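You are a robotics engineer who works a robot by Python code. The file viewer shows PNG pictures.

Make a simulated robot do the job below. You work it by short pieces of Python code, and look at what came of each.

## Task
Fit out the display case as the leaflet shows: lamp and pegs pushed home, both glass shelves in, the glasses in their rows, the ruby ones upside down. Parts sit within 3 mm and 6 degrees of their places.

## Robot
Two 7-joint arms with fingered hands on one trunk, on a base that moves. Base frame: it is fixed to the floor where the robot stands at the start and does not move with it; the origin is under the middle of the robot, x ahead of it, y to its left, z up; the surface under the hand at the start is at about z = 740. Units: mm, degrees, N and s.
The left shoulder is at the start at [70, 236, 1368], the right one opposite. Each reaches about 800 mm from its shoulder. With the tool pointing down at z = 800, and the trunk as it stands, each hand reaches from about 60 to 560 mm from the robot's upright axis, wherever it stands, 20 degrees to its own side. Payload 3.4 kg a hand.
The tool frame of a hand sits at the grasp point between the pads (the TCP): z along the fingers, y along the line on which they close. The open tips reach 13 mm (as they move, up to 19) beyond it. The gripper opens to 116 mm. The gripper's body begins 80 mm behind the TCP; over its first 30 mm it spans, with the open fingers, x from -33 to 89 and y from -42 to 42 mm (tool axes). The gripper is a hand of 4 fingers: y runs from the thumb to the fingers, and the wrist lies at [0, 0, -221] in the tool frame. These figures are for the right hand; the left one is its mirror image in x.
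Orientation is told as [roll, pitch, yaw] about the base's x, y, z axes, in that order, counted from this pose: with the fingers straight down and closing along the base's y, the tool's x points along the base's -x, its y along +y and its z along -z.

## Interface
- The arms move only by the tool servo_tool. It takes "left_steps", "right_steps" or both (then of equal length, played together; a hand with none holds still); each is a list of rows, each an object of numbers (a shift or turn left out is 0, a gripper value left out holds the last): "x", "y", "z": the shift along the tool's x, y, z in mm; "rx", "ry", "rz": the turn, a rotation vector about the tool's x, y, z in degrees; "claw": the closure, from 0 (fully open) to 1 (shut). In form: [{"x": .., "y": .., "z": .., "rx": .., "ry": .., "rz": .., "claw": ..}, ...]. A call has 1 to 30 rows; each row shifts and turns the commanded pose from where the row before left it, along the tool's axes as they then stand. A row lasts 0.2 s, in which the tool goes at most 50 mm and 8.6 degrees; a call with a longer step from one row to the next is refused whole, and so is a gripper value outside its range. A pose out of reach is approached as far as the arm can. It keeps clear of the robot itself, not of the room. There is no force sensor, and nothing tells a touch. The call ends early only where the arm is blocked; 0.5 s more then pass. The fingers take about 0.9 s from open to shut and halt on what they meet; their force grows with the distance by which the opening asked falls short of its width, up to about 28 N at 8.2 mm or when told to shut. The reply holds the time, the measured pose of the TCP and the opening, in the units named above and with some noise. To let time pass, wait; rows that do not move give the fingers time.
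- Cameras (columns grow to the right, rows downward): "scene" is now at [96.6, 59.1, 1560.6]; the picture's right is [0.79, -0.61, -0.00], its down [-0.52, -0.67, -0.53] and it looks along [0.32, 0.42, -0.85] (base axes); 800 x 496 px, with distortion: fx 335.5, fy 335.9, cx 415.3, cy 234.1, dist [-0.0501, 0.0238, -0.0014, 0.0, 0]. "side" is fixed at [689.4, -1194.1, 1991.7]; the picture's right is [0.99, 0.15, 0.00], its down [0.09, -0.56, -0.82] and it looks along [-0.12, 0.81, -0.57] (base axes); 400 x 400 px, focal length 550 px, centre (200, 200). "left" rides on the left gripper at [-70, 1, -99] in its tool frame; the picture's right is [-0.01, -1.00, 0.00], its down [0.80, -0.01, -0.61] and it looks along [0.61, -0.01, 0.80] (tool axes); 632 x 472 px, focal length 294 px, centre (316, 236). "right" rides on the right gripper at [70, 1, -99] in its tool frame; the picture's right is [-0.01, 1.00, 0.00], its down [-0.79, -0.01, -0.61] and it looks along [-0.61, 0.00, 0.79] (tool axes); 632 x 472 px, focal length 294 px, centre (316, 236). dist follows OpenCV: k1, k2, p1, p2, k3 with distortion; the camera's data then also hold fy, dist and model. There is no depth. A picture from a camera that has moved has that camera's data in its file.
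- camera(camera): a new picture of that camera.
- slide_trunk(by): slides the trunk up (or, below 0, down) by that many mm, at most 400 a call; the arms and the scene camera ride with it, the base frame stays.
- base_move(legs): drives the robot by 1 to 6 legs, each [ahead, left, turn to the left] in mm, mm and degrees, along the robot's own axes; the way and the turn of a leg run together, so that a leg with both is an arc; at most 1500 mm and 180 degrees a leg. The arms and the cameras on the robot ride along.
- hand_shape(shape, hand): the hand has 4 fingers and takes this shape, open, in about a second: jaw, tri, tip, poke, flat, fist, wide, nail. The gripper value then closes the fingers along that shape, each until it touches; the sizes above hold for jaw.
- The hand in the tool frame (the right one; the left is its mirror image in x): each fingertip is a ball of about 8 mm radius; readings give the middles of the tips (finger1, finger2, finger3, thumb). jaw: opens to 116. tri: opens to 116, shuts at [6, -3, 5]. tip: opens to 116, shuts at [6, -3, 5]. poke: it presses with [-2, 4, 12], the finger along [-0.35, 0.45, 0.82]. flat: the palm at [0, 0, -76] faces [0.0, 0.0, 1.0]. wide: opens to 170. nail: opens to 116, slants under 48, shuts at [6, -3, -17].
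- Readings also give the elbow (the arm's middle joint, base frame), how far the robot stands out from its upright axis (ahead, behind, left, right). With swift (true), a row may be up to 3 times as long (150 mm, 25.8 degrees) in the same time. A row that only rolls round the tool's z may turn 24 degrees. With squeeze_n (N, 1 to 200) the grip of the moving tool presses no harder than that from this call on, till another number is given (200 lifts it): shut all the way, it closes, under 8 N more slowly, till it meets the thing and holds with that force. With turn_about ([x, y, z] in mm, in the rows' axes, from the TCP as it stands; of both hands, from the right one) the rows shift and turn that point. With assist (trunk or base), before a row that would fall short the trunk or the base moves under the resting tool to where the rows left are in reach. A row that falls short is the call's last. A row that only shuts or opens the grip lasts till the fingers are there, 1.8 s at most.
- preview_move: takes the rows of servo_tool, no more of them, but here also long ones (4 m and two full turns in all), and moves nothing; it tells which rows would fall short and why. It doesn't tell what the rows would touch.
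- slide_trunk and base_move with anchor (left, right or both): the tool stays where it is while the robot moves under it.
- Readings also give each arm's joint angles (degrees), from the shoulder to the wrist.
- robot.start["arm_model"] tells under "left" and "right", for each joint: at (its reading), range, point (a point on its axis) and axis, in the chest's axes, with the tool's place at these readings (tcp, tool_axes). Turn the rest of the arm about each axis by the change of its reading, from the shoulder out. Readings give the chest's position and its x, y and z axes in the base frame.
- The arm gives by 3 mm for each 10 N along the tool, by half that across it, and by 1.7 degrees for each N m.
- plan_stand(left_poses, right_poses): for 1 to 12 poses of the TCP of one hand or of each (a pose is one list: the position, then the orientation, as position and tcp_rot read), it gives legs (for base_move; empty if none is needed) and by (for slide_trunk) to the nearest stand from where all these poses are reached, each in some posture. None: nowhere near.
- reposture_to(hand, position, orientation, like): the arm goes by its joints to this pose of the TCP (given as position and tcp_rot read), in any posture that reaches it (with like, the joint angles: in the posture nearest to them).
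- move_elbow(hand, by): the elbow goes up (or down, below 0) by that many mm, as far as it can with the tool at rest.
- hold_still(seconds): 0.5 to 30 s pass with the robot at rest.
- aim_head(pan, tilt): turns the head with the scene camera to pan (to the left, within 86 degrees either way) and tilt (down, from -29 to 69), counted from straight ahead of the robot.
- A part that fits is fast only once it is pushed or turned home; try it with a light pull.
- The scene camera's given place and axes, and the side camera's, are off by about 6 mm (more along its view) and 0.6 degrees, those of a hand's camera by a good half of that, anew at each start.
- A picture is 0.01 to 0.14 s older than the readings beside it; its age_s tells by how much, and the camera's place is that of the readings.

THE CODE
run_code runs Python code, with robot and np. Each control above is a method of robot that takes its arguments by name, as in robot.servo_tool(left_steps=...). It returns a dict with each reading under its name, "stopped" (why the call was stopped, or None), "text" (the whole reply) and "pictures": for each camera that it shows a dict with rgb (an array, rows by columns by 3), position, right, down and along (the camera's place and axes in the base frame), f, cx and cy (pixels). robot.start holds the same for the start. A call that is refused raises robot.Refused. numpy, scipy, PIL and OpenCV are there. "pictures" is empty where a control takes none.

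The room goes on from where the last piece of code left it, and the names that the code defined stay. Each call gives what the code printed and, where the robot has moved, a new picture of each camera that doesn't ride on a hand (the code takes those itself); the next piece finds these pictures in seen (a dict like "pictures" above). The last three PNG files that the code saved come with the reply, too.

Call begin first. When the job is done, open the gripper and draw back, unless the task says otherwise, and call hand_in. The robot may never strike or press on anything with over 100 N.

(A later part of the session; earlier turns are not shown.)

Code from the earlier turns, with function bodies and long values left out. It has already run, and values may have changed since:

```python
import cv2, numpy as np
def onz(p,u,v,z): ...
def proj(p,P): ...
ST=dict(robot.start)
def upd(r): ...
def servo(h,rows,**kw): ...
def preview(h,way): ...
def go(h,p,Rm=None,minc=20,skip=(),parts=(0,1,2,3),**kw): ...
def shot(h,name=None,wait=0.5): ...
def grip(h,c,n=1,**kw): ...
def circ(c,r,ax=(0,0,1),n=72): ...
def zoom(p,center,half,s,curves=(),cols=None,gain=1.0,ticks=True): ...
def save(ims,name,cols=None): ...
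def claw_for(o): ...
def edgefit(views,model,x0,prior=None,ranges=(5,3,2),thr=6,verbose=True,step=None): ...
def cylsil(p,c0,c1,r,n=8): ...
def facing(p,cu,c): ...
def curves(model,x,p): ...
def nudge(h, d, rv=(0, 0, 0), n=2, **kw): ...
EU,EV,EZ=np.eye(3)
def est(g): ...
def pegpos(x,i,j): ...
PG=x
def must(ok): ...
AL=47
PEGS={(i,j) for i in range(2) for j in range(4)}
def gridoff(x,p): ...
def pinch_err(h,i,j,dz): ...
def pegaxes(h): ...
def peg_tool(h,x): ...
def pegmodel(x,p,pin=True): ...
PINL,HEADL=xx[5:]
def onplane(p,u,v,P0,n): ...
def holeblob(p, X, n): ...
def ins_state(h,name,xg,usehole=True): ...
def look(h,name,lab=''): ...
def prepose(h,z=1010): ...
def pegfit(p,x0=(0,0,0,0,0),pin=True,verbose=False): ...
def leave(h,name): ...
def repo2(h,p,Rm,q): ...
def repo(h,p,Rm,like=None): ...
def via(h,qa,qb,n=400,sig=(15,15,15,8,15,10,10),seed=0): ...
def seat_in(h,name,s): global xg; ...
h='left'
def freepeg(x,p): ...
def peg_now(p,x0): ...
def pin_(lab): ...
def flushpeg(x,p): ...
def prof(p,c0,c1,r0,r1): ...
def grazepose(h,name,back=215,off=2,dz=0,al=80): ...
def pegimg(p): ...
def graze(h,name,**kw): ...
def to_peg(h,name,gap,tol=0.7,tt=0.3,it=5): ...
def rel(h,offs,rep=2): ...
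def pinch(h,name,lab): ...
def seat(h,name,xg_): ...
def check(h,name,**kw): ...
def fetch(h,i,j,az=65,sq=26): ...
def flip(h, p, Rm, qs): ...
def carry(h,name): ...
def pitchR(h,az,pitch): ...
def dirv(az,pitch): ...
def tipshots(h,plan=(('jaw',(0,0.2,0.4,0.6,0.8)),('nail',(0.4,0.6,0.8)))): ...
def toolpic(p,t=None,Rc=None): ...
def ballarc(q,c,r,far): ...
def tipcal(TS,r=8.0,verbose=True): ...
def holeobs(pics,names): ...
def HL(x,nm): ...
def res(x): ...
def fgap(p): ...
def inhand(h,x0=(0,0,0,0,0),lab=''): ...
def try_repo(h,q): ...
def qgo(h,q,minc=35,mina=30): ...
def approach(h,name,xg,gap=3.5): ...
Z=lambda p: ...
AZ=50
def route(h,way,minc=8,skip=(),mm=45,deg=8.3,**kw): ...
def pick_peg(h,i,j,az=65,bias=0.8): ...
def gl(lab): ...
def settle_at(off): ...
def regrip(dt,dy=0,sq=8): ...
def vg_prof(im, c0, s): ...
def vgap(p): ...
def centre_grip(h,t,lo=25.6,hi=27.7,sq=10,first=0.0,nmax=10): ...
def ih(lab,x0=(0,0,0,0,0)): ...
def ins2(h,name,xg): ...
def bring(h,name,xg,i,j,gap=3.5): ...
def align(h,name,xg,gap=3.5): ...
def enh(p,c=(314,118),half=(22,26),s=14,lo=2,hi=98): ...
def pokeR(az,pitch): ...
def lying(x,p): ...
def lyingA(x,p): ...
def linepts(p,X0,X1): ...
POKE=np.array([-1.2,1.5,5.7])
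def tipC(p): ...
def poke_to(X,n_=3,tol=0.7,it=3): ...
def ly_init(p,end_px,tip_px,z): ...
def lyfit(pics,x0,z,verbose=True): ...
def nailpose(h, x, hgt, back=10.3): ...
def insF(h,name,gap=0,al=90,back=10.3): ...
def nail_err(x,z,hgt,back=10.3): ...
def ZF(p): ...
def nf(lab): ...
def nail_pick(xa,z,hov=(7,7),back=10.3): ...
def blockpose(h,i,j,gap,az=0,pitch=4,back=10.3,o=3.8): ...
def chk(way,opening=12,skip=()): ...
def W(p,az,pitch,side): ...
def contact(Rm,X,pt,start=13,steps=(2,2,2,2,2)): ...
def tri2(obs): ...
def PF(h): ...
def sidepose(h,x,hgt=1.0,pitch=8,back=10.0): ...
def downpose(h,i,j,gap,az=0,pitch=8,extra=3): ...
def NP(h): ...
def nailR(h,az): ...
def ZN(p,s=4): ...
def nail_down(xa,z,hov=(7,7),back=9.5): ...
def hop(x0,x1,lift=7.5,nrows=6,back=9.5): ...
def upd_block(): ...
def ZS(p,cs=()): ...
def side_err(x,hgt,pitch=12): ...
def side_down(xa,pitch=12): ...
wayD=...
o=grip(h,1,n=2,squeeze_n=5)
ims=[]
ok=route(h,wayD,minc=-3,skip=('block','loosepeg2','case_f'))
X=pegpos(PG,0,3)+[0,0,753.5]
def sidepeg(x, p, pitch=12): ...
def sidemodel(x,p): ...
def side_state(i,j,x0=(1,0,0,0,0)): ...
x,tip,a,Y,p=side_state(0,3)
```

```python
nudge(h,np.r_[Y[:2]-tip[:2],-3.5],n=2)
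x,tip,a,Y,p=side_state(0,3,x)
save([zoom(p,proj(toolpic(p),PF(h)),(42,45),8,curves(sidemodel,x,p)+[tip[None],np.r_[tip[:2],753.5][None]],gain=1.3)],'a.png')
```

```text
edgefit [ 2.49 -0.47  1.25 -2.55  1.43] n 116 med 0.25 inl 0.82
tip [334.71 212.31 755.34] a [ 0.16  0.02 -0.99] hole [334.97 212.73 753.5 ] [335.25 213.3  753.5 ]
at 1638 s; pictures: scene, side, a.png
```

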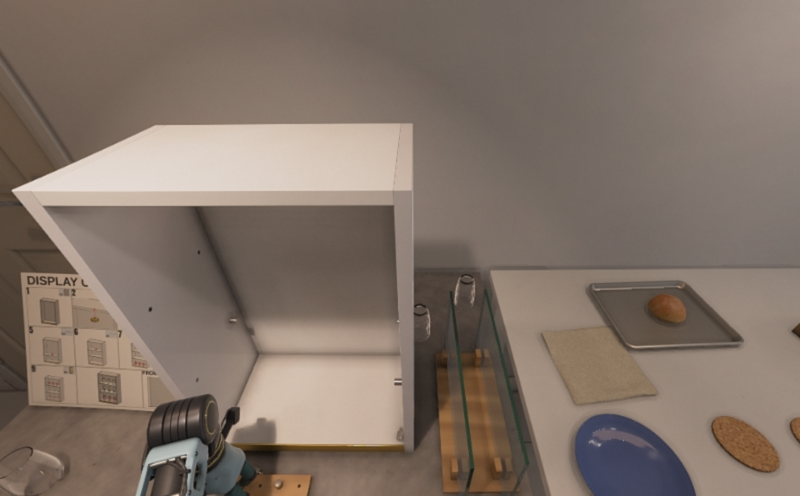

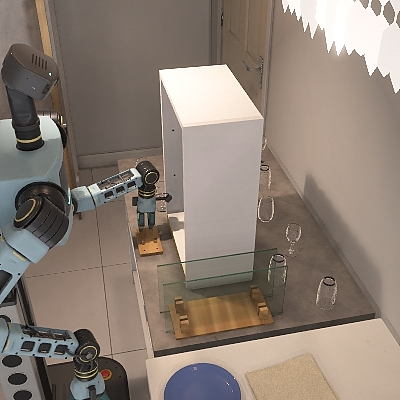

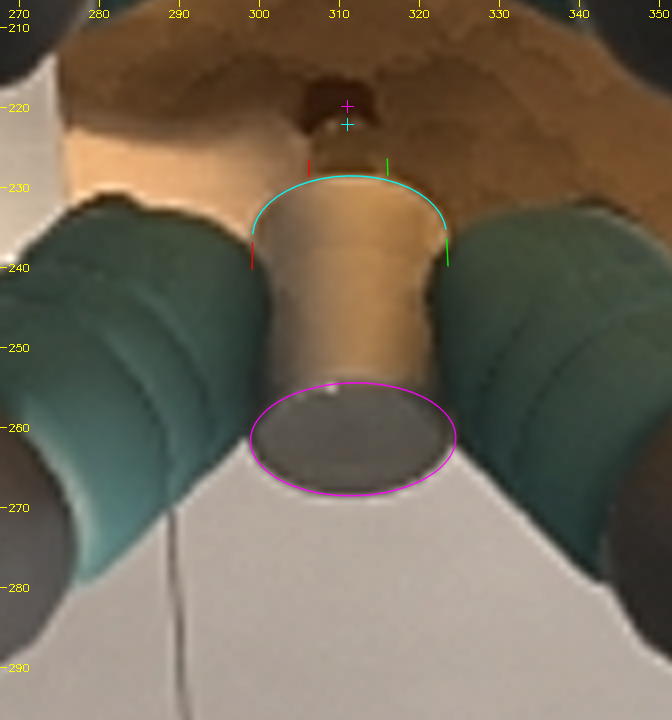

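```python
nudge(h,(0.7,0.5,-6.8),n=4)
x,tip,a,Y,p=side_state(0,3,x); print(p['tips'].round(1).tolist())
save([zoom(p,proj(toolpic(p),PF(h)),(42,45),8,[circ(pegpos(PG,0,3)+[0,0,753.5],3.25)],gain=1.3)],'a.png')
```

```text
edgefit [ 2.47 -0.23  0.46 -2.11  1.37] n 110 med 0.23 inl 0.79
tip [336.54 212.   751.26] a [ 0.16  0.02 -0.99] hole [334.97 212.73 753.5 ] [338.84 214.03 753.5 ]
[[-19.5, 5.7, 4.2], [18.4, 11.4, 4.7], [18.4, -10.9, 5.1], [-18.0, -6.2, 4.4]]
at 1640 s; pictures: scene, side, a.png
```

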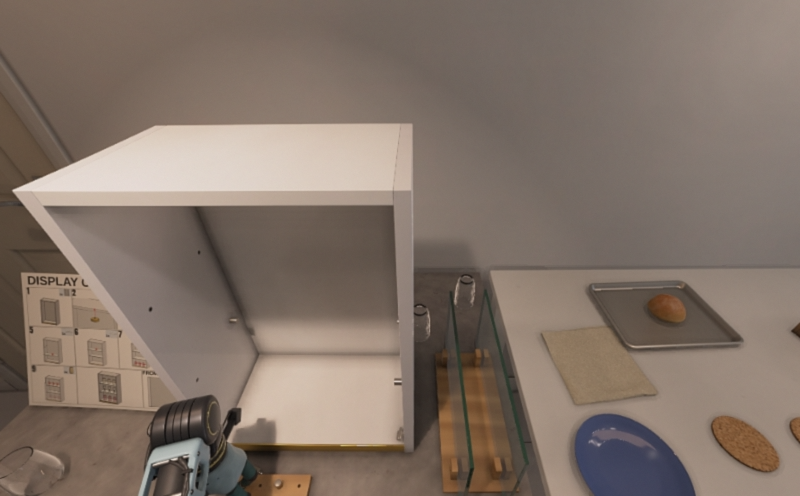

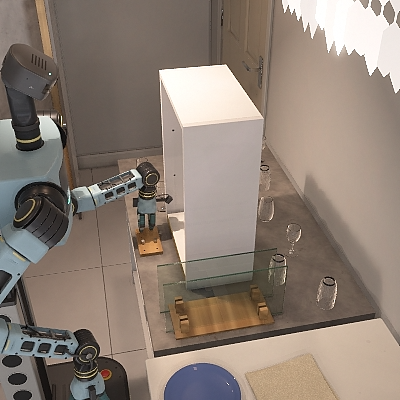

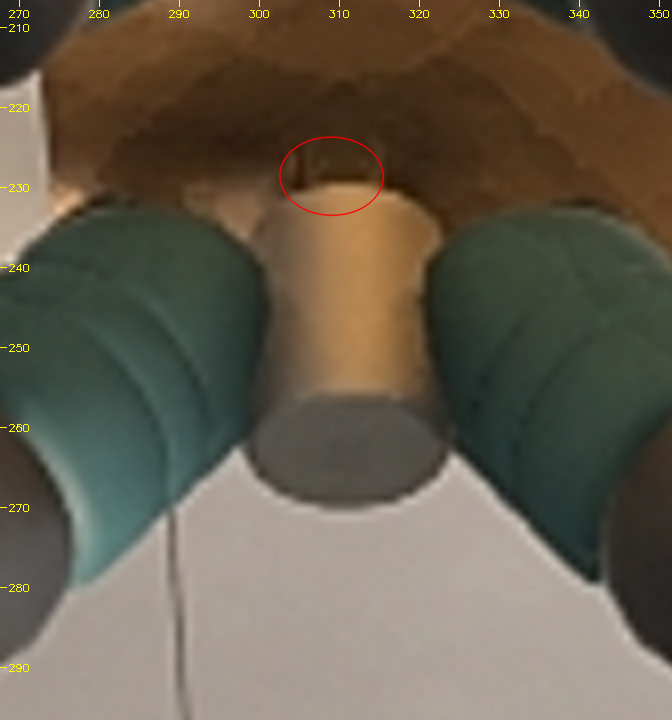

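```python
rel(h,[(-1.2,0.8,0),(-1.5,0.8,-0.5)],rep=2)
x,tip,a,Y,p=side_state(0,3,x); print(p['tips'].round(1).tolist(),p['tcp'])
save([zoom(p,proj(toolpic(p),PF(h)),(42,45),8,[circ(pegpos(PG,0,3)+[0,0,753.5],3.25)],gain=1.5)],'a.png')
```

```text
edgefit [ 2.43 -0.12  0.2  -4.32  0.05] n 112 med 0.25 inl 0.82
tip [335.24 211.32 751.89] a [ 0.19  0.   -0.98] hole [334.97 212.73 753.5 ] [336.75 214.41 753.5 ]
[[-19.5, 5.7, 4.2], [18.4, 11.4, 4.7], [18.4, -10.9, 5.1], [-18.0, -6.2, 4.4]] [353.28 211.56 773.88]
at 1641 s; pictures: scene, side, a.png
```

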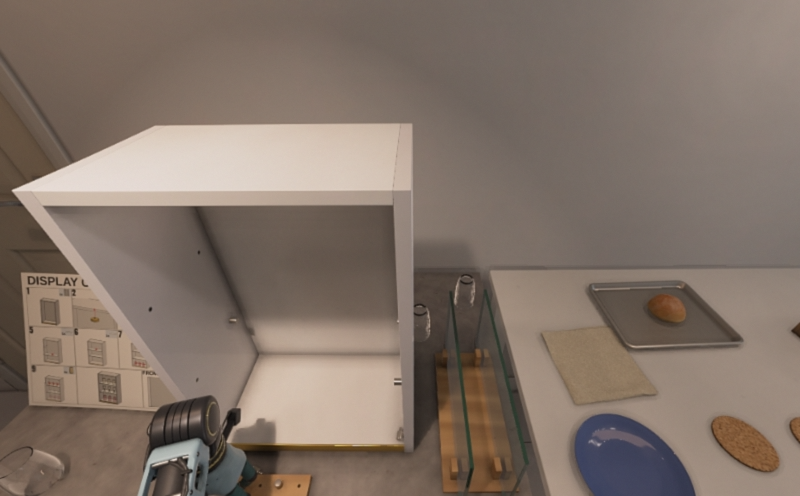

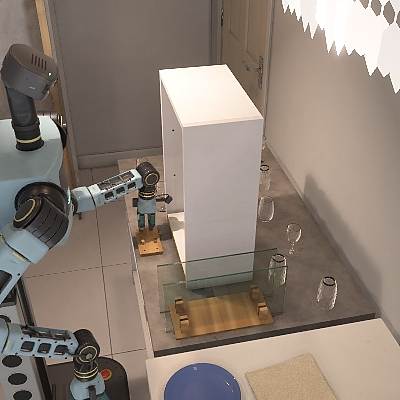

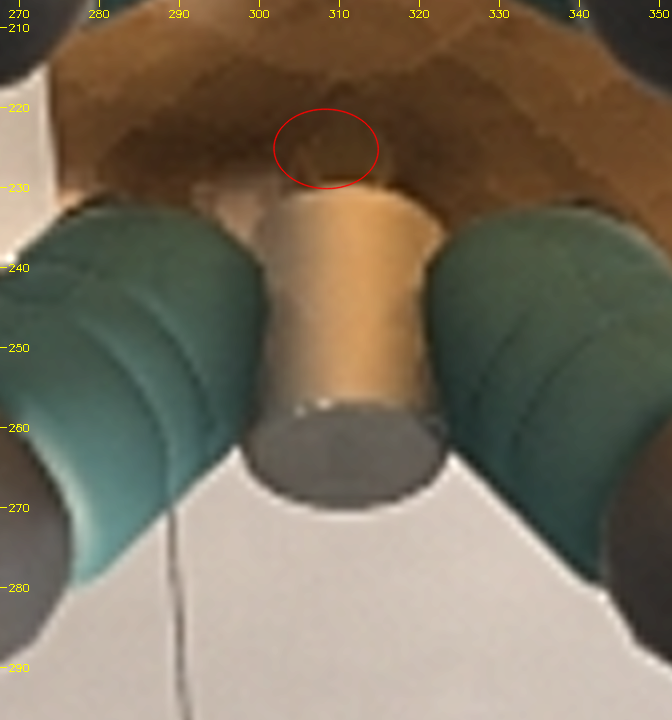

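```python
rel(h,[(1.2,0.3,0),(2.4,0.5,0),(3.5,0.6,0)],rep=2)
x,tip,a,Y,p=side_state(0,3,x+[0,0,0,6,0]); print(p['tips'].round(1).tolist(),p['tcp'])
save([zoom(p,proj(toolpic(p),PF(h)),(42,45),8,[circ(pegpos(PG,0,3)+[0,0,753.5],2.7)],gain=1.5)],'a.png')
```

```text
edgefit [ 2.51 -0.16  0.13  3.46 -0.92] n 105 med 0.23 inl 0.82
tip [335.04 212.2  751.14] a [ 0.06 -0.02 -1.  ] hole [334.97 212.73 753.5 ] [337.47 209.97 753.5 ]
[[-19.5, 5.7, 4.2], [18.4, 11.4, 4.7], [18.4, -10.9, 5.1], [-18.0, -6.2, 4.4]] [355.72 212.83 773.41]
at 1642 s; pictures: scene, side, a.png
```

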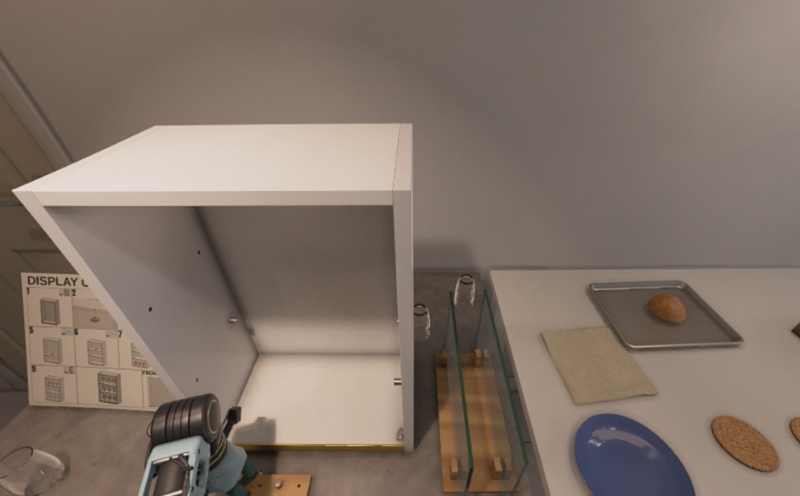

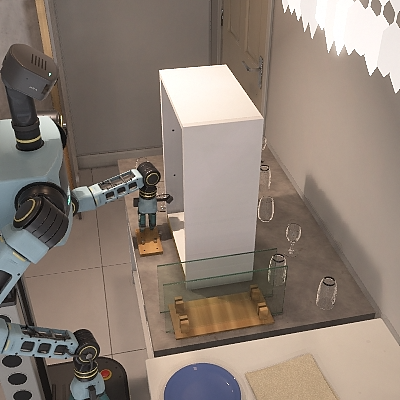

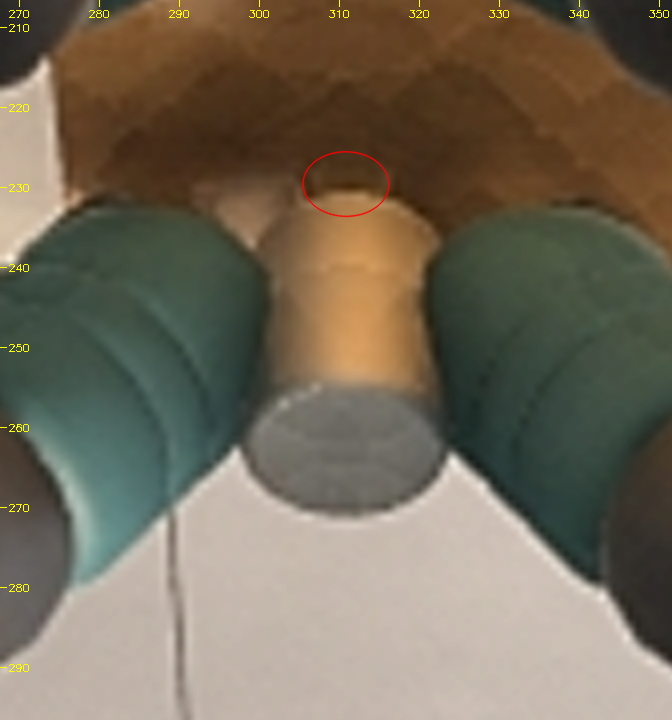

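```python
rel(h,[(0.7,0,-1),(0.9,0,-2),(0.9,0,-3)],rep=2)
x,tip,a,Y,p=side_state(0,3,x); print(p['tips'].round(1).tolist(),p['tcp'])
save([zoom(p,proj(toolpic(p),PF(h)),(42,45),8,[circ(pegpos(PG,0,3)+[0,0,753.5],2.7)],gain=1.5)],'a.png')
```

```text
edgefit [ 2.48 -0.11 -1.13  7.12 -0.49] n 100 med 0.22 inl 0.88
tip [336.69 212.49 750.79] a [-0.   -0.01 -1.  ] hole [334.97 212.73 753.5 ] [334.97 212.73 753.5 ]
[[-19.5, 5.7, 4.2], [18.4, 11.4, 4.7], [18.4, -10.9, 5.1], [-18.0, -6.2, 4.4]] [358.7  212.91 771.84]
at 1643 s; pictures: scene, side, a.png
```

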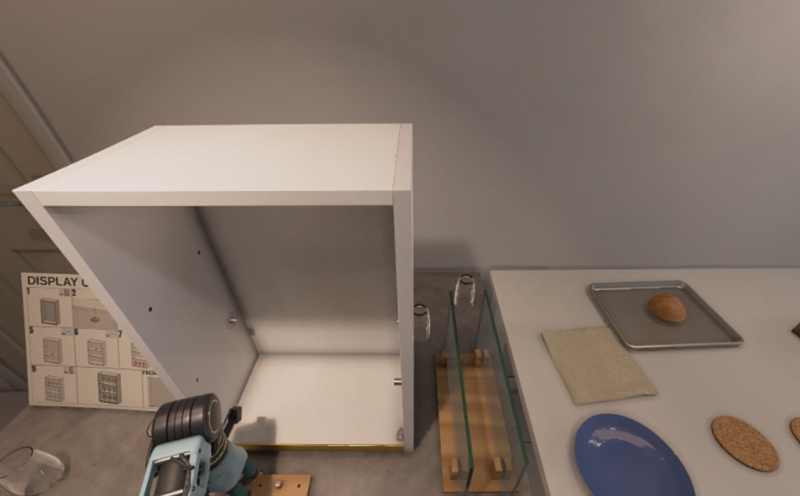

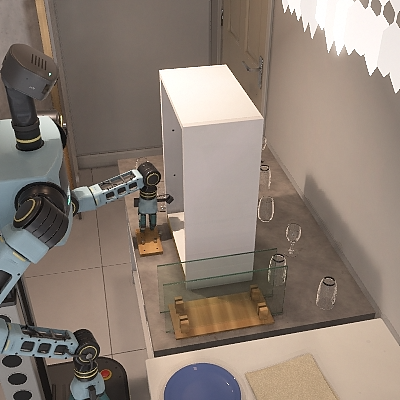

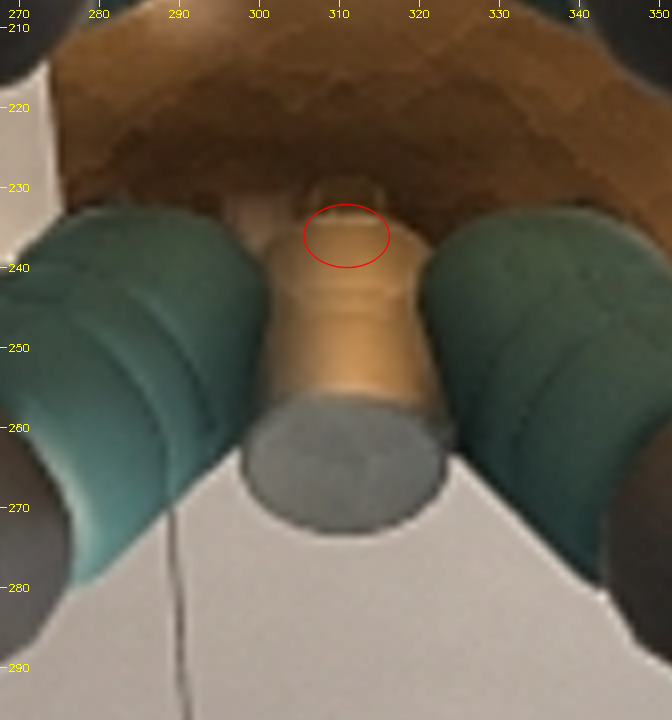

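```python
def side_state(i,j,x0=(0.6,0,0,0,0),po=0.05):
    p=shot(h,wait=0); x=edgefit([p],sidemodel,x0,prior=[po,1,1.5,3,3],ranges=(4,2,2),thr=3); s,a=sidepeg(x,p); tip=s+PINL*a
    X=pegpos(PG,i,j)+[0,0,753.5]; b=holeblob(p,X,-EZ); Y=onz(p,*b,753.5) if b else X
    print('tip',tip,'a',a,'hole',X,Y); return x,tip,a,Y,p
nudge(h,(0,0,6),n=3)
x,tip,a,Y,p=side_state(0,3,np.array([0.6,-0.1,-3,7,0])); print(p['tips'].round(1).tolist(),p['tcp'])
save([zoom(p,proj(toolpic(p),PF(h)),(42,45),8,[circ(pegpos(PG,0,3)+[0,0,753.5],2.7),tip[None],np.r_[tip[:2],753.5][None]],gain=1.5),zoom(p,proj(toolpic(p),PF(h)),(42,45),8,curves(sidemodel,x,p),gain=1.5)],'a.png')
```

```text
edgefit [ 0.6   0.06 -1.68  5.83 -1.2 ] n 106 med 0.27 inl 0.83
tip [338.29 211.99 753.49] a [ 0.02 -0.02 -1.  ] hole [334.97 212.73 753.5 ] [334.97 212.73 753.5 ]
[[-19.5, 5.7, 4.2], [18.1, 11.6, 5.1], [18.4, -10.9, 5.1], [-18.0, -6.2, 4.4]] [358.04 212.49 773.8 ]
at 1644 s; pictures: scene, side, a.png
```

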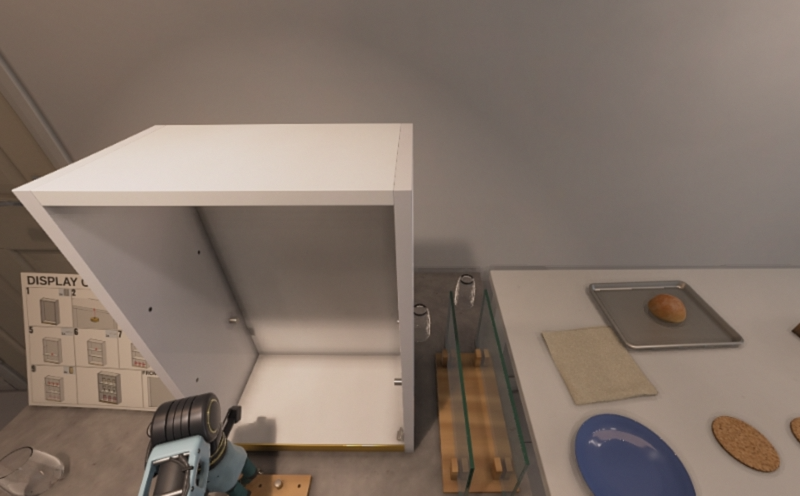

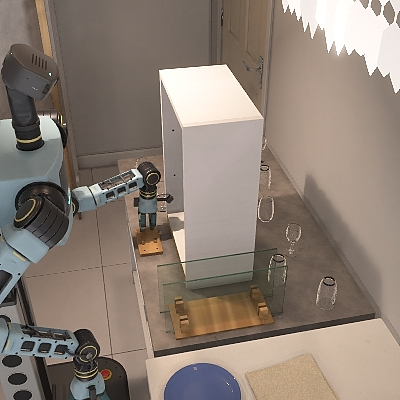

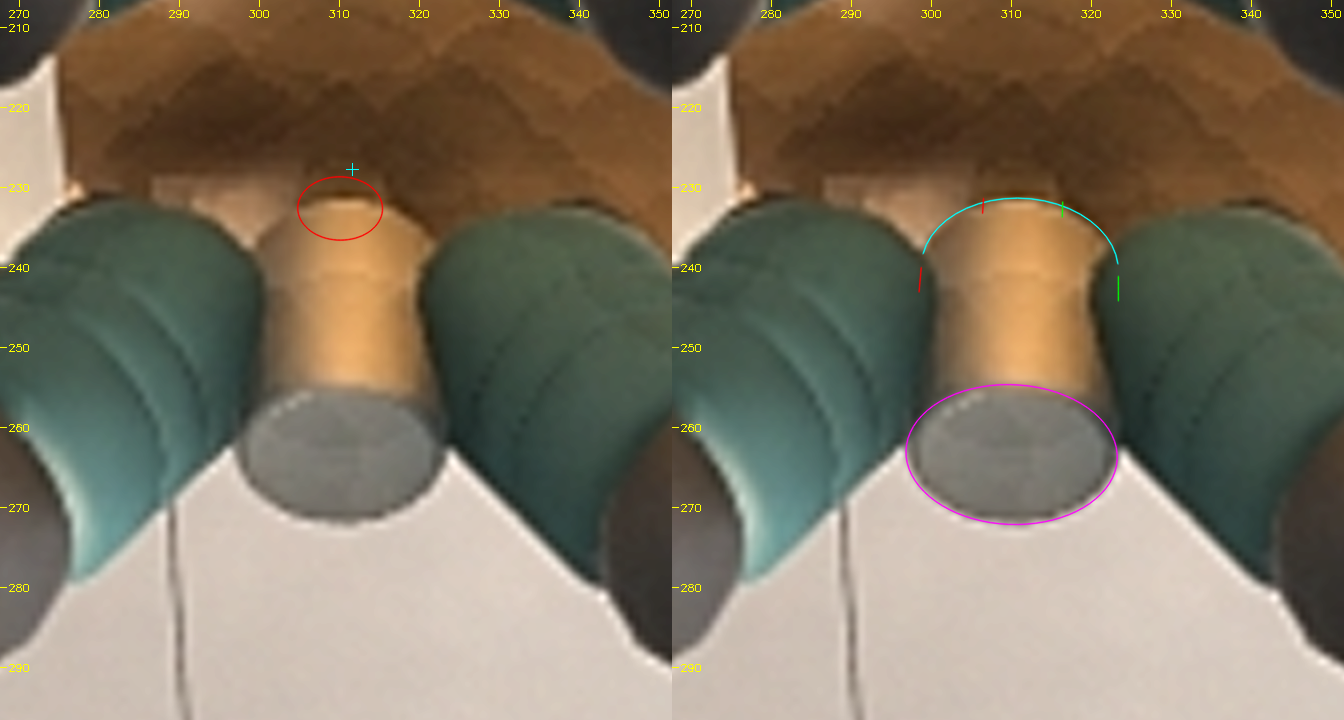

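```python
nudge(h,(0,0,3),n=2); nudge(h,(-3,0.4,0),n=2)
x,tip,a,Y,p=side_state(0,3,x); print(p['tips'].round(1).tolist(),p['tcp'])
save([zoom(p,proj(toolpic(p),PF(h)),(42,45),8,[circ(pegpos(PG,0,3)+[0,0,753.5],2.7),tip[None],np.r_[tip[:2],753.5][None]],gain=1.5),zoom(p,(311,226),(21,22),16,gain=2.2)],'a.png')
```

```text
edgefit [ 0.61  0.01 -1.69  5.84 -1.59] n 110 med 0.29 inl 0.78
tip [336.24 213.81 757.06] a [ 0.02 -0.03 -1.  ] hole [334.97 212.73 753.5 ] [335.85 212.97 753.5 ]
[[-19.5, 5.7, 4.2], [18.1, 11.6, 5.1], [18.4, -10.9, 5.1], [-18.0, -6.2, 4.4]] [355.96 214.45 777.4 ]
at 1646 s; pictures: scene, side, a.png
```

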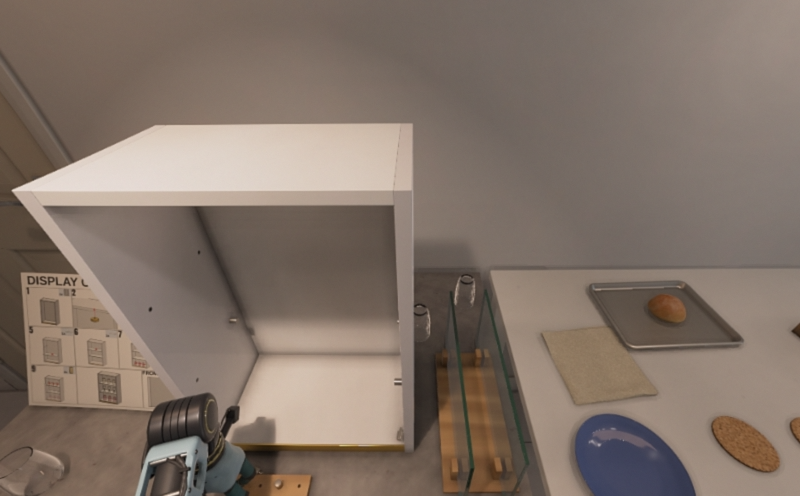

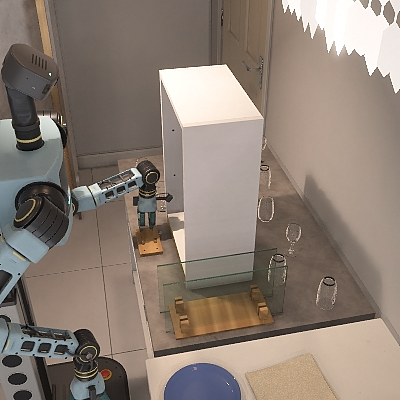

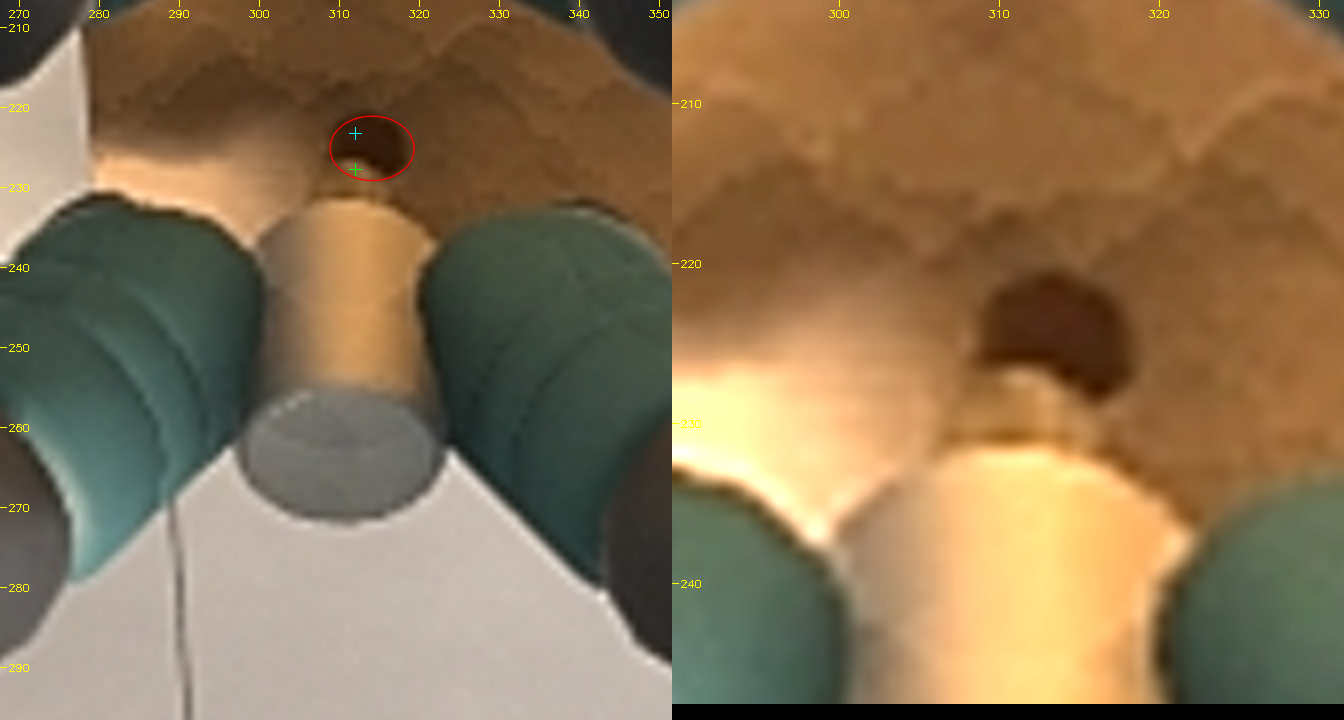

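```python
nudge(h,(-1.1,-1.1,-2.2),n=2)
x,tip,a,Y,p=side_state(0,3,x); print(p['tips'].round(1).tolist(),p['tcp'])
save([zoom(p,(311,226),(21,22),16,[tip[None],np.r_[tip[:2],753.5][None]],gain=2.2)],'a.png')
```

```text
edgefit [ 0.61  0.   -1.69  5.76 -1.68] n 110 med 0.28 inl 0.79
tip [335.34 211.63 755.37] a [ 0.02 -0.03 -1.  ] hole [334.97 212.73 753.5 ] [336.93 212.6  753.5 ]
[[-19.5, 5.7, 4.2], [18.1, 11.6, 5.1], [18.4, -10.9, 5.1], [-18.0, -6.2, 4.4]] [355.05 212.35 775.7 ]
at 1647 s; pictures: scene, side, a.png
```

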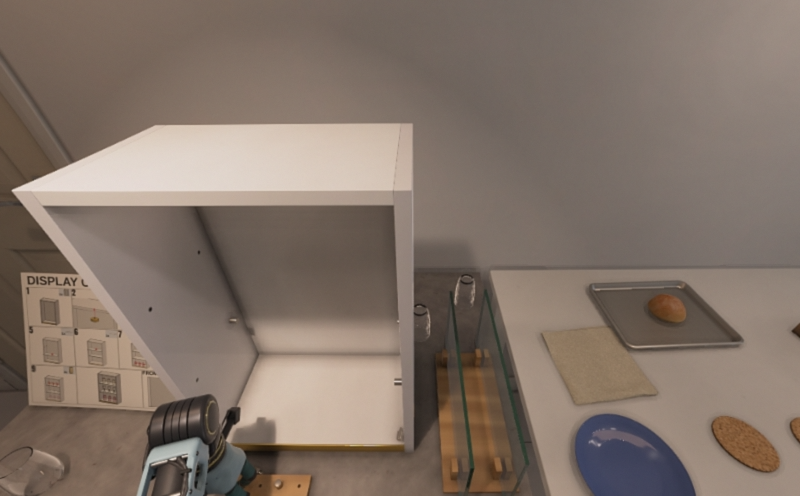

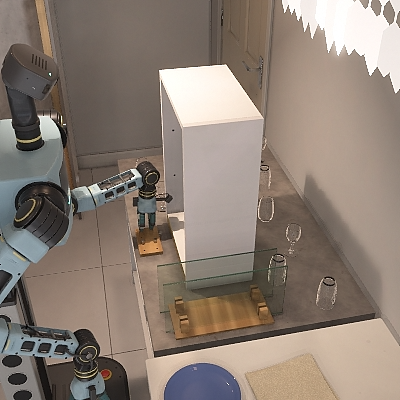

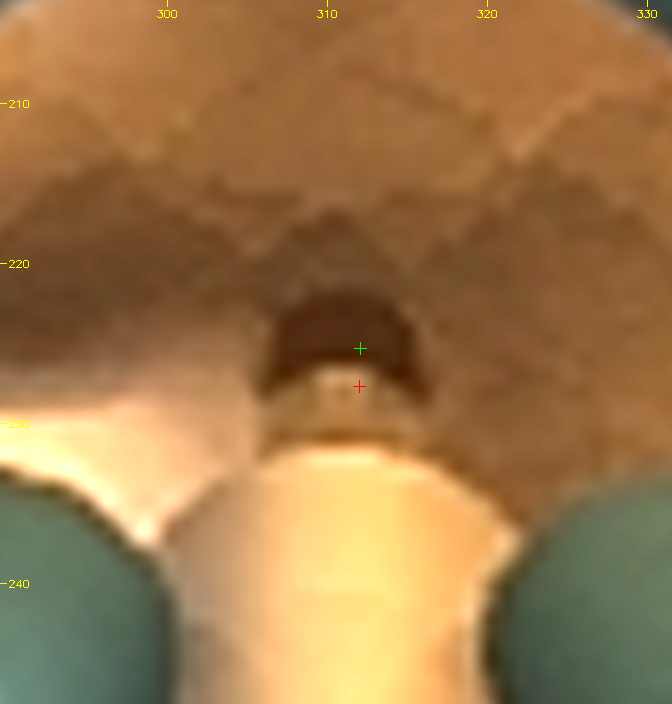

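```python
nudge(h,(0,0,-3),n=2); p=shot(h,wait=0); ims=[zoom(p,(311,230),(21,26),12,gain=2.2)]; print(p['tcp'])
nudge(h,(0,0,-3),n=2)
x,tip,a,Y,p=side_state(0,3,x); print(p['tips'].round(1).tolist(),p['tcp'])
save(ims+[zoom(p,(311,230),(21,26),12,gain=2.2)],'a.png')
```

```text
[354.46 211.53 770.57]
edgefit [ 0.61  0.11 -1.66  4.37  0.1 ] n 105 med 0.27 inl 0.83
tip [335.26 212.28 748.71] a [ 0.05 -0.   -1.  ] hole [334.97 212.73 753.5 ] [337.73 212.72 753.5 ]
[[-19.5, 5.7, 4.2], [18.1, 11.6, 5.1], [18.4, -10.9, 5.1], [-18.0, -6.2, 4.4]] [354.5  212.28 769.07]
at 1648 s; pictures: scene, side, a.png
```

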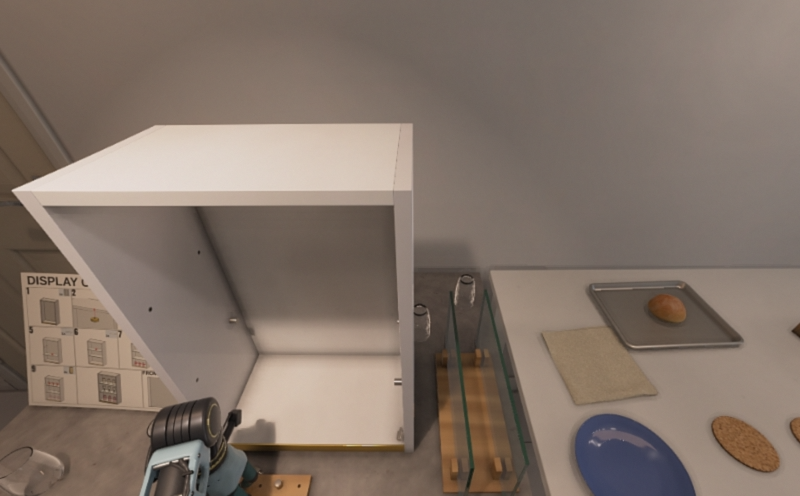

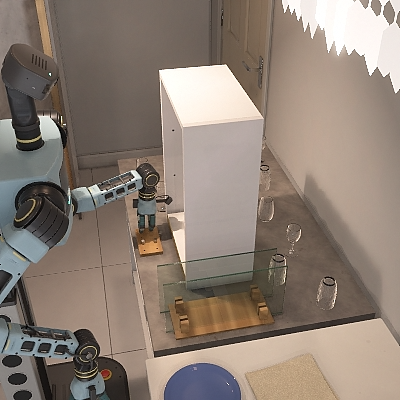

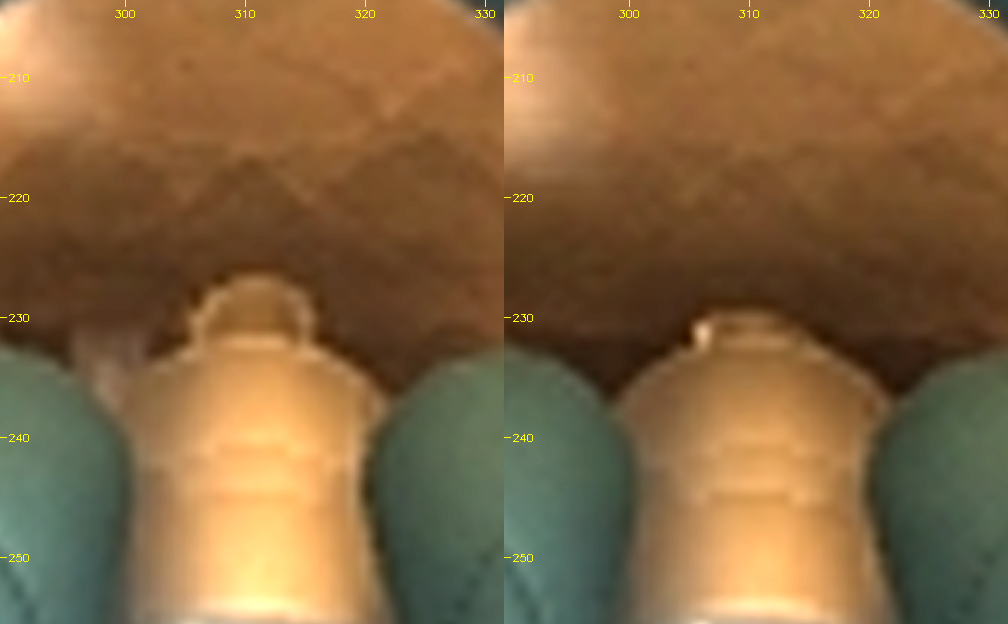

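```python
grip(h,claw_for(22),n=3,squeeze_n=200); p=shot(h,wait=0); ims=[zoom(p,(311,240),(42,45),5,gain=1.5)]
nudge(h,(0,0,25),n=4); p=shot(h); c=pegpos(PG,0,3)
ims.append(zoom(p,c+[0,0,760],(42,45),5,[circ(c+[0,0,768.2],5.9)],gain=1.5)); save(ims,'a.png')
PEGS.add((0,3)); upd_block(); print(AL,AZ,ST['left_joint angles'])
```

```text
47 50 [-4.6, -0.1, 15.3, 106.8, 0.0, -107.2, 75.0]
at 1652 s; pictures: scene, side, a.png
```

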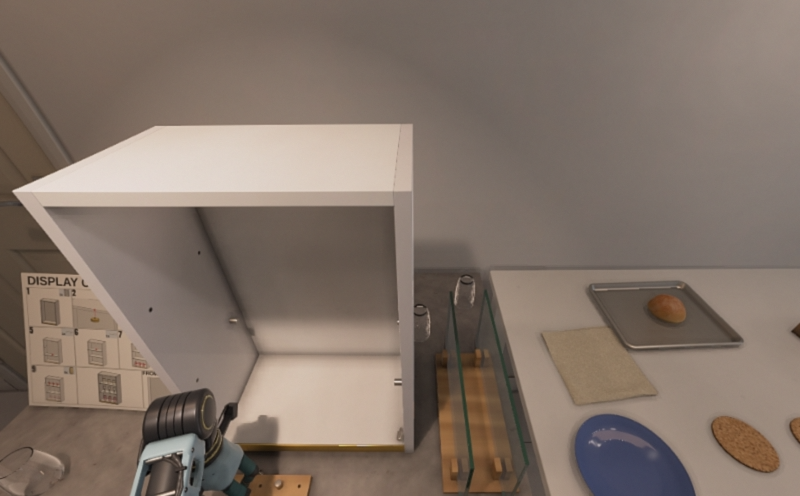

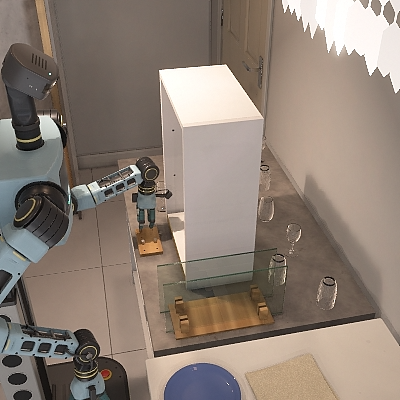

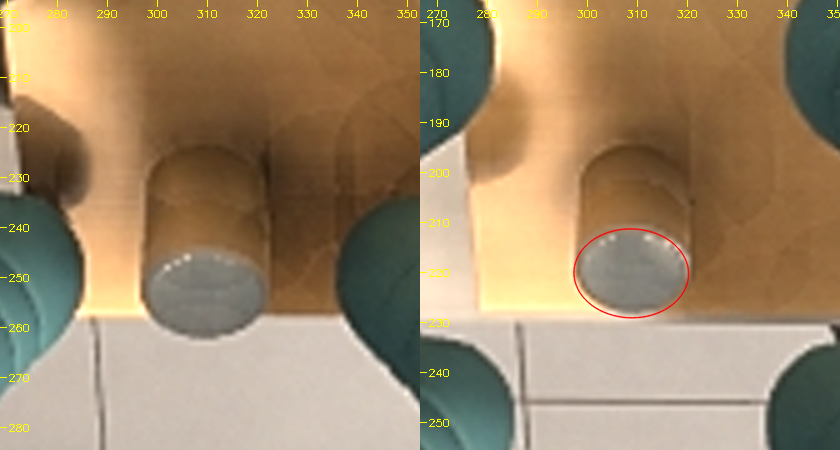

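```python
print(robot.start['arm_model']['left'].keys() if isinstance(robot.start['arm_model']['left'],dict) else robot.start['arm_model']['left'])
am=robot.start['arm_model']['left']
print([j['range'] for j in am['joints']] if 'joints' in am else am)
must(go(h,np.array([372,200,835.]),pitchR(h,0,70),minc=5,quiet=True))
p=shot(h); pB=p
save([p['rgb'],zoom(p,np.array([407,190,746.]),(45,39),6,gain=1.4)],'a.png'); print(POKE, ST['left_joint angles'])
```

```text
dict_keys(['at', 'range', 'point', 'axis', 'slides', 'tcp', 'tool_axes'])
{'at': [46.68, 120.48, -12.75, 137.52, 131.9, -97.6, 124.5], 'range': [[-66.0, 170.0], [-23.0, 147.0], [-147.0, 147.0], [2.0, 144.0], [-164.0, 164.0], [-115.0, 115.0], [-172.0, 172.0]], 'point': [[67.8, 167.4, 0.4], [67.8, 234.3, 0.5], [37.4, 305.0, 29.1], [-10.2, 473.1, 112.5], [79.1, 437.7, 144.6], [247.7, 322.1, 172.5], [248.0, 322.1, 117.5]], 'axis': [[0.0, -1.0, -0.0013], [0.6849, -0.0009, 0.7287], [0.3696, -0.8614, -0.3485], [0.4614, 0.4957, -0.7358], [-0.8173, 0.5602, -0.1351], [-0.5651, -0.825, -0.0025], [-0.0038, -0.0005, 1.0]], 'slides': [False, False, False, False, False, False, False], 'tcp': [248.6, 322.2, -48.9], 'tool_axes': [[-1.0, -0.0016, -0.0038], [-0.0016, 1.0, 0.0005], [0.0038, 0.0005, -1.0]]}
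[-1.2  1.5  5.7] [-18.5, -6.6, 17.9, 126.2, 6.2, -87.9, 71.6]
at 1654 s; pictures: scene, side, a.png
```

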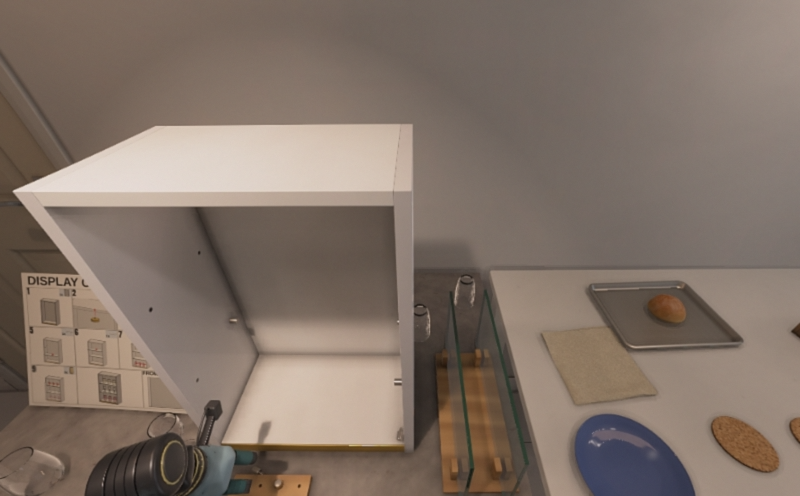

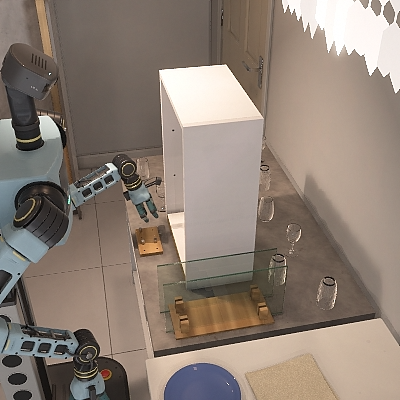

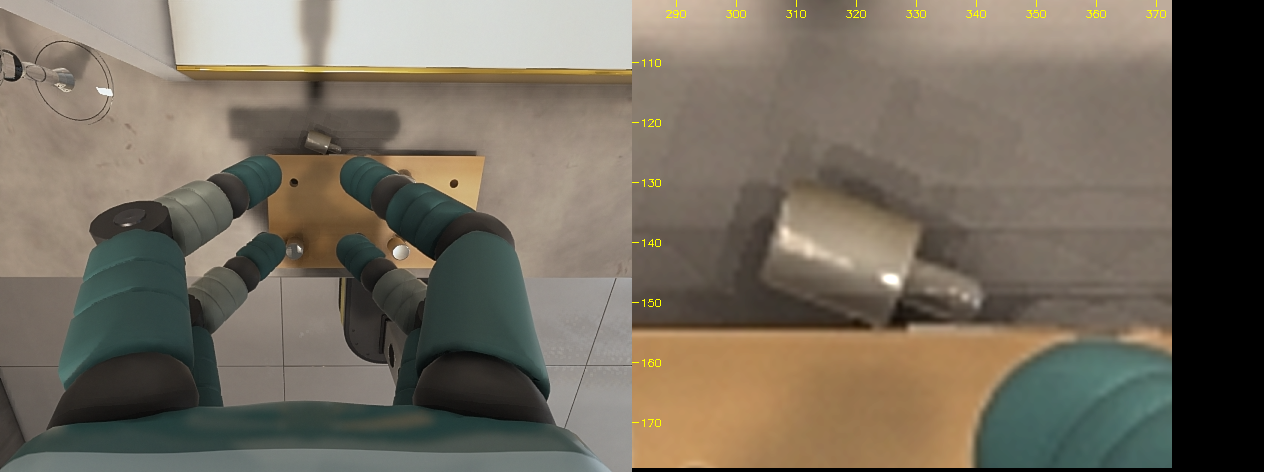

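```python
CZ=740.0
xb=ly_init(pB,(307,137),(341,150),CZ+6); xb=lyfit([pB],xb,CZ+6); print(xb)
upd(robot.hand_shape(shape='poke',hand='left')); p=shot(h); print(p['tips'].round(1).tolist())
for px in [(290,155),(340,155),(480,157)]: print(onz(pB,*px,753.5))
for px in [(180,79),(400,81)]: print(onz(pB,*px,740))
save([p['rgb'],zoom(pB,xb[:3],(45,39),6,curves(lying,xb,pB),gain=1.4)],'a.png')
```

```text
edgefit [ 402.38  190.22 -109.13] n 85 med 0.25 inl 0.85
[ 402.38  190.22  746.   -109.13]
[[-18.8, 12.2, -20.2], [19.3, 13.1, -21.4], [19.2, -12.5, -20.9], [-1.2, 0.3, 6.7]]
[396.56 214.86 753.5 ]
[396.93 182.32 753.5 ]
[396.69  90.4  753.5 ]
[442.54 286.   740.  ]
[443.29 143.77 740.  ]
at 1656 s; pictures: scene, side, a.png
```

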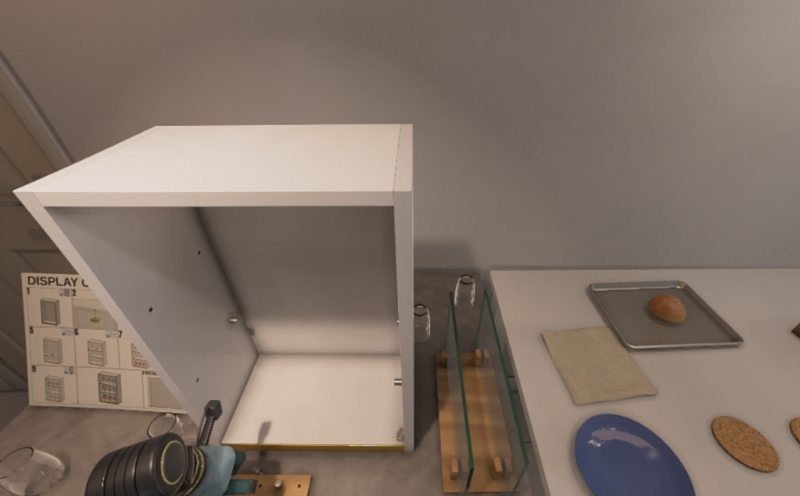

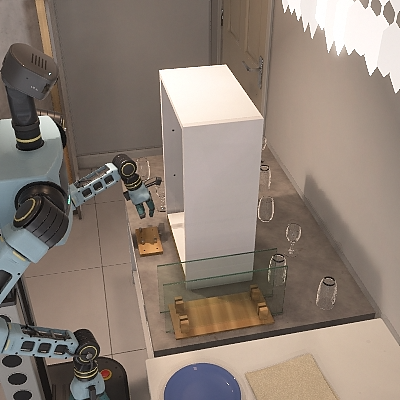

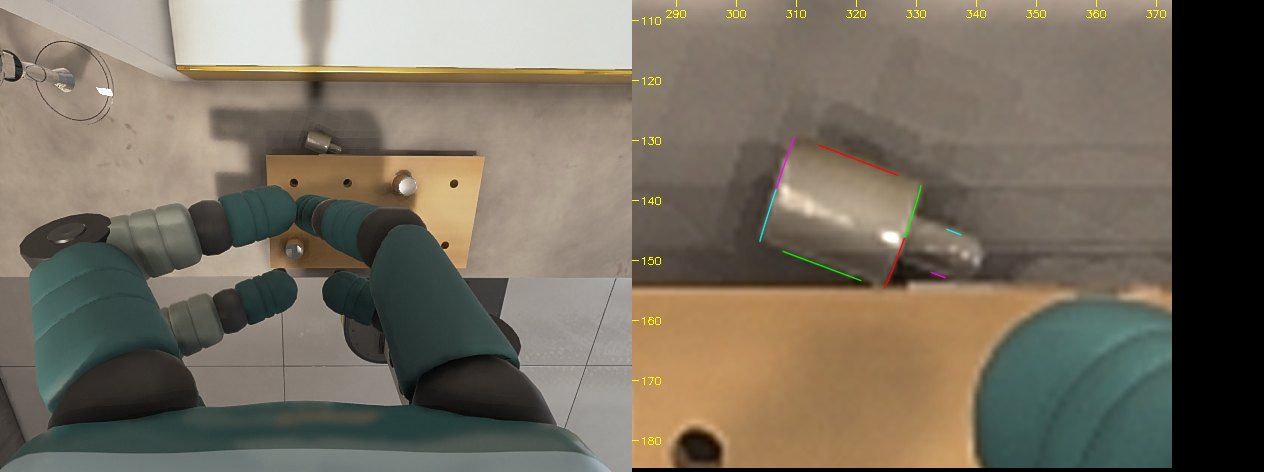

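```python
POKE=np.array([-1.2,0.5,6.3]); Rp=pitchR(h,-6,72); X0=np.array([412.5,178,749.5])
pp=X0-Rp@POKE
print(preview(h,[(pp+[0,0,18],Rp),(pp,Rp),(pp+[0,75,0],Rp),(pp+[-50,85,0],Rp)]).split('\n')[0])
must(go(h,pp+[0,0,22],Rp,minc=-10,quiet=True)); p=poke_to(X0+[0,0,16])
xb=lyfit([p],xb,CZ+6)
save([p['rgb'],zoom(p,xb[:3],(45,39),6,curves(lying,xb,p)+[circ(X0,7.7)],gain=1.4)],'a.png')
```

```text
every row is in reach
tip [411.36 178.6  766.63]
edgefit [ 402.56  189.99 -109.94] n 77 med 0.45 inl 0.65
at 1661 s; pictures: scene, side, a.png
```

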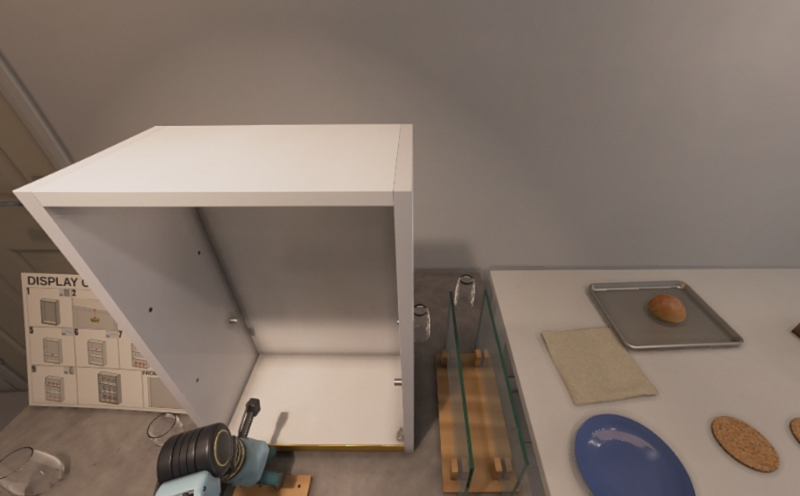

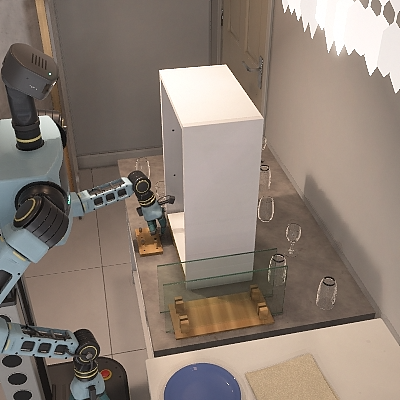

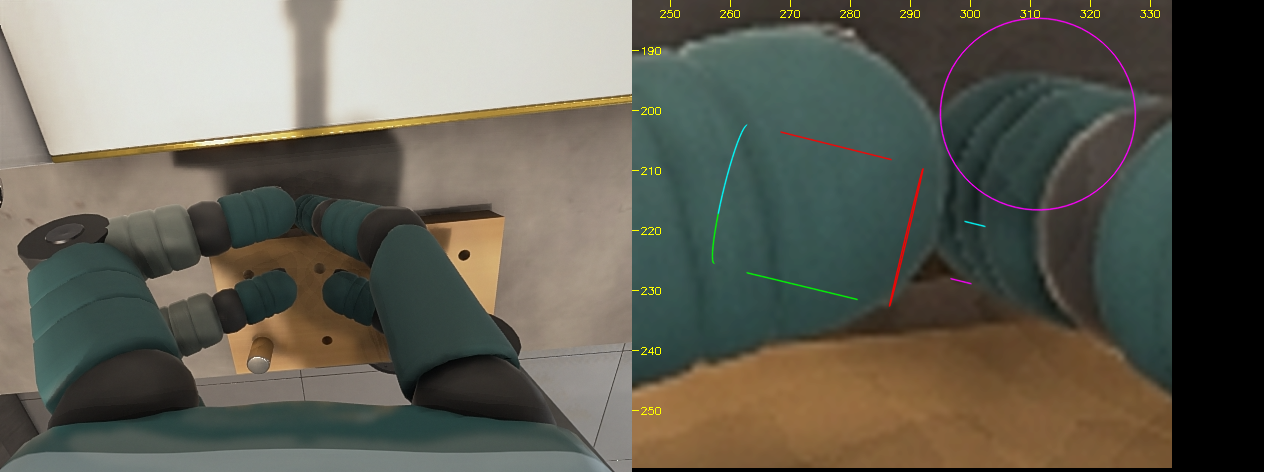

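```python
nudge(h,(1.0,-0.6,-16.5),n=4); p=shot(h); print(tipC(p),p['tips'][3])
nudge(h,(-0.5,42,0),n=10); p=shot(h,wait=0); print(tipC(p),p['tips'][3]); ims=[p['rgb']]
nudge(h,(0,-4,0),n=1); nudge(h,(-20,-10,45),n=4); p=shot(h); save(ims+[p['rgb']],'a.png')
```

```text
[413.5  177.73 750.83] [-1.2  0.3  6.7]
[412.55 219.95 750.5 ] [-1.2  0.3  6.7]
at 1668 s; pictures: scene, side, a.png
```

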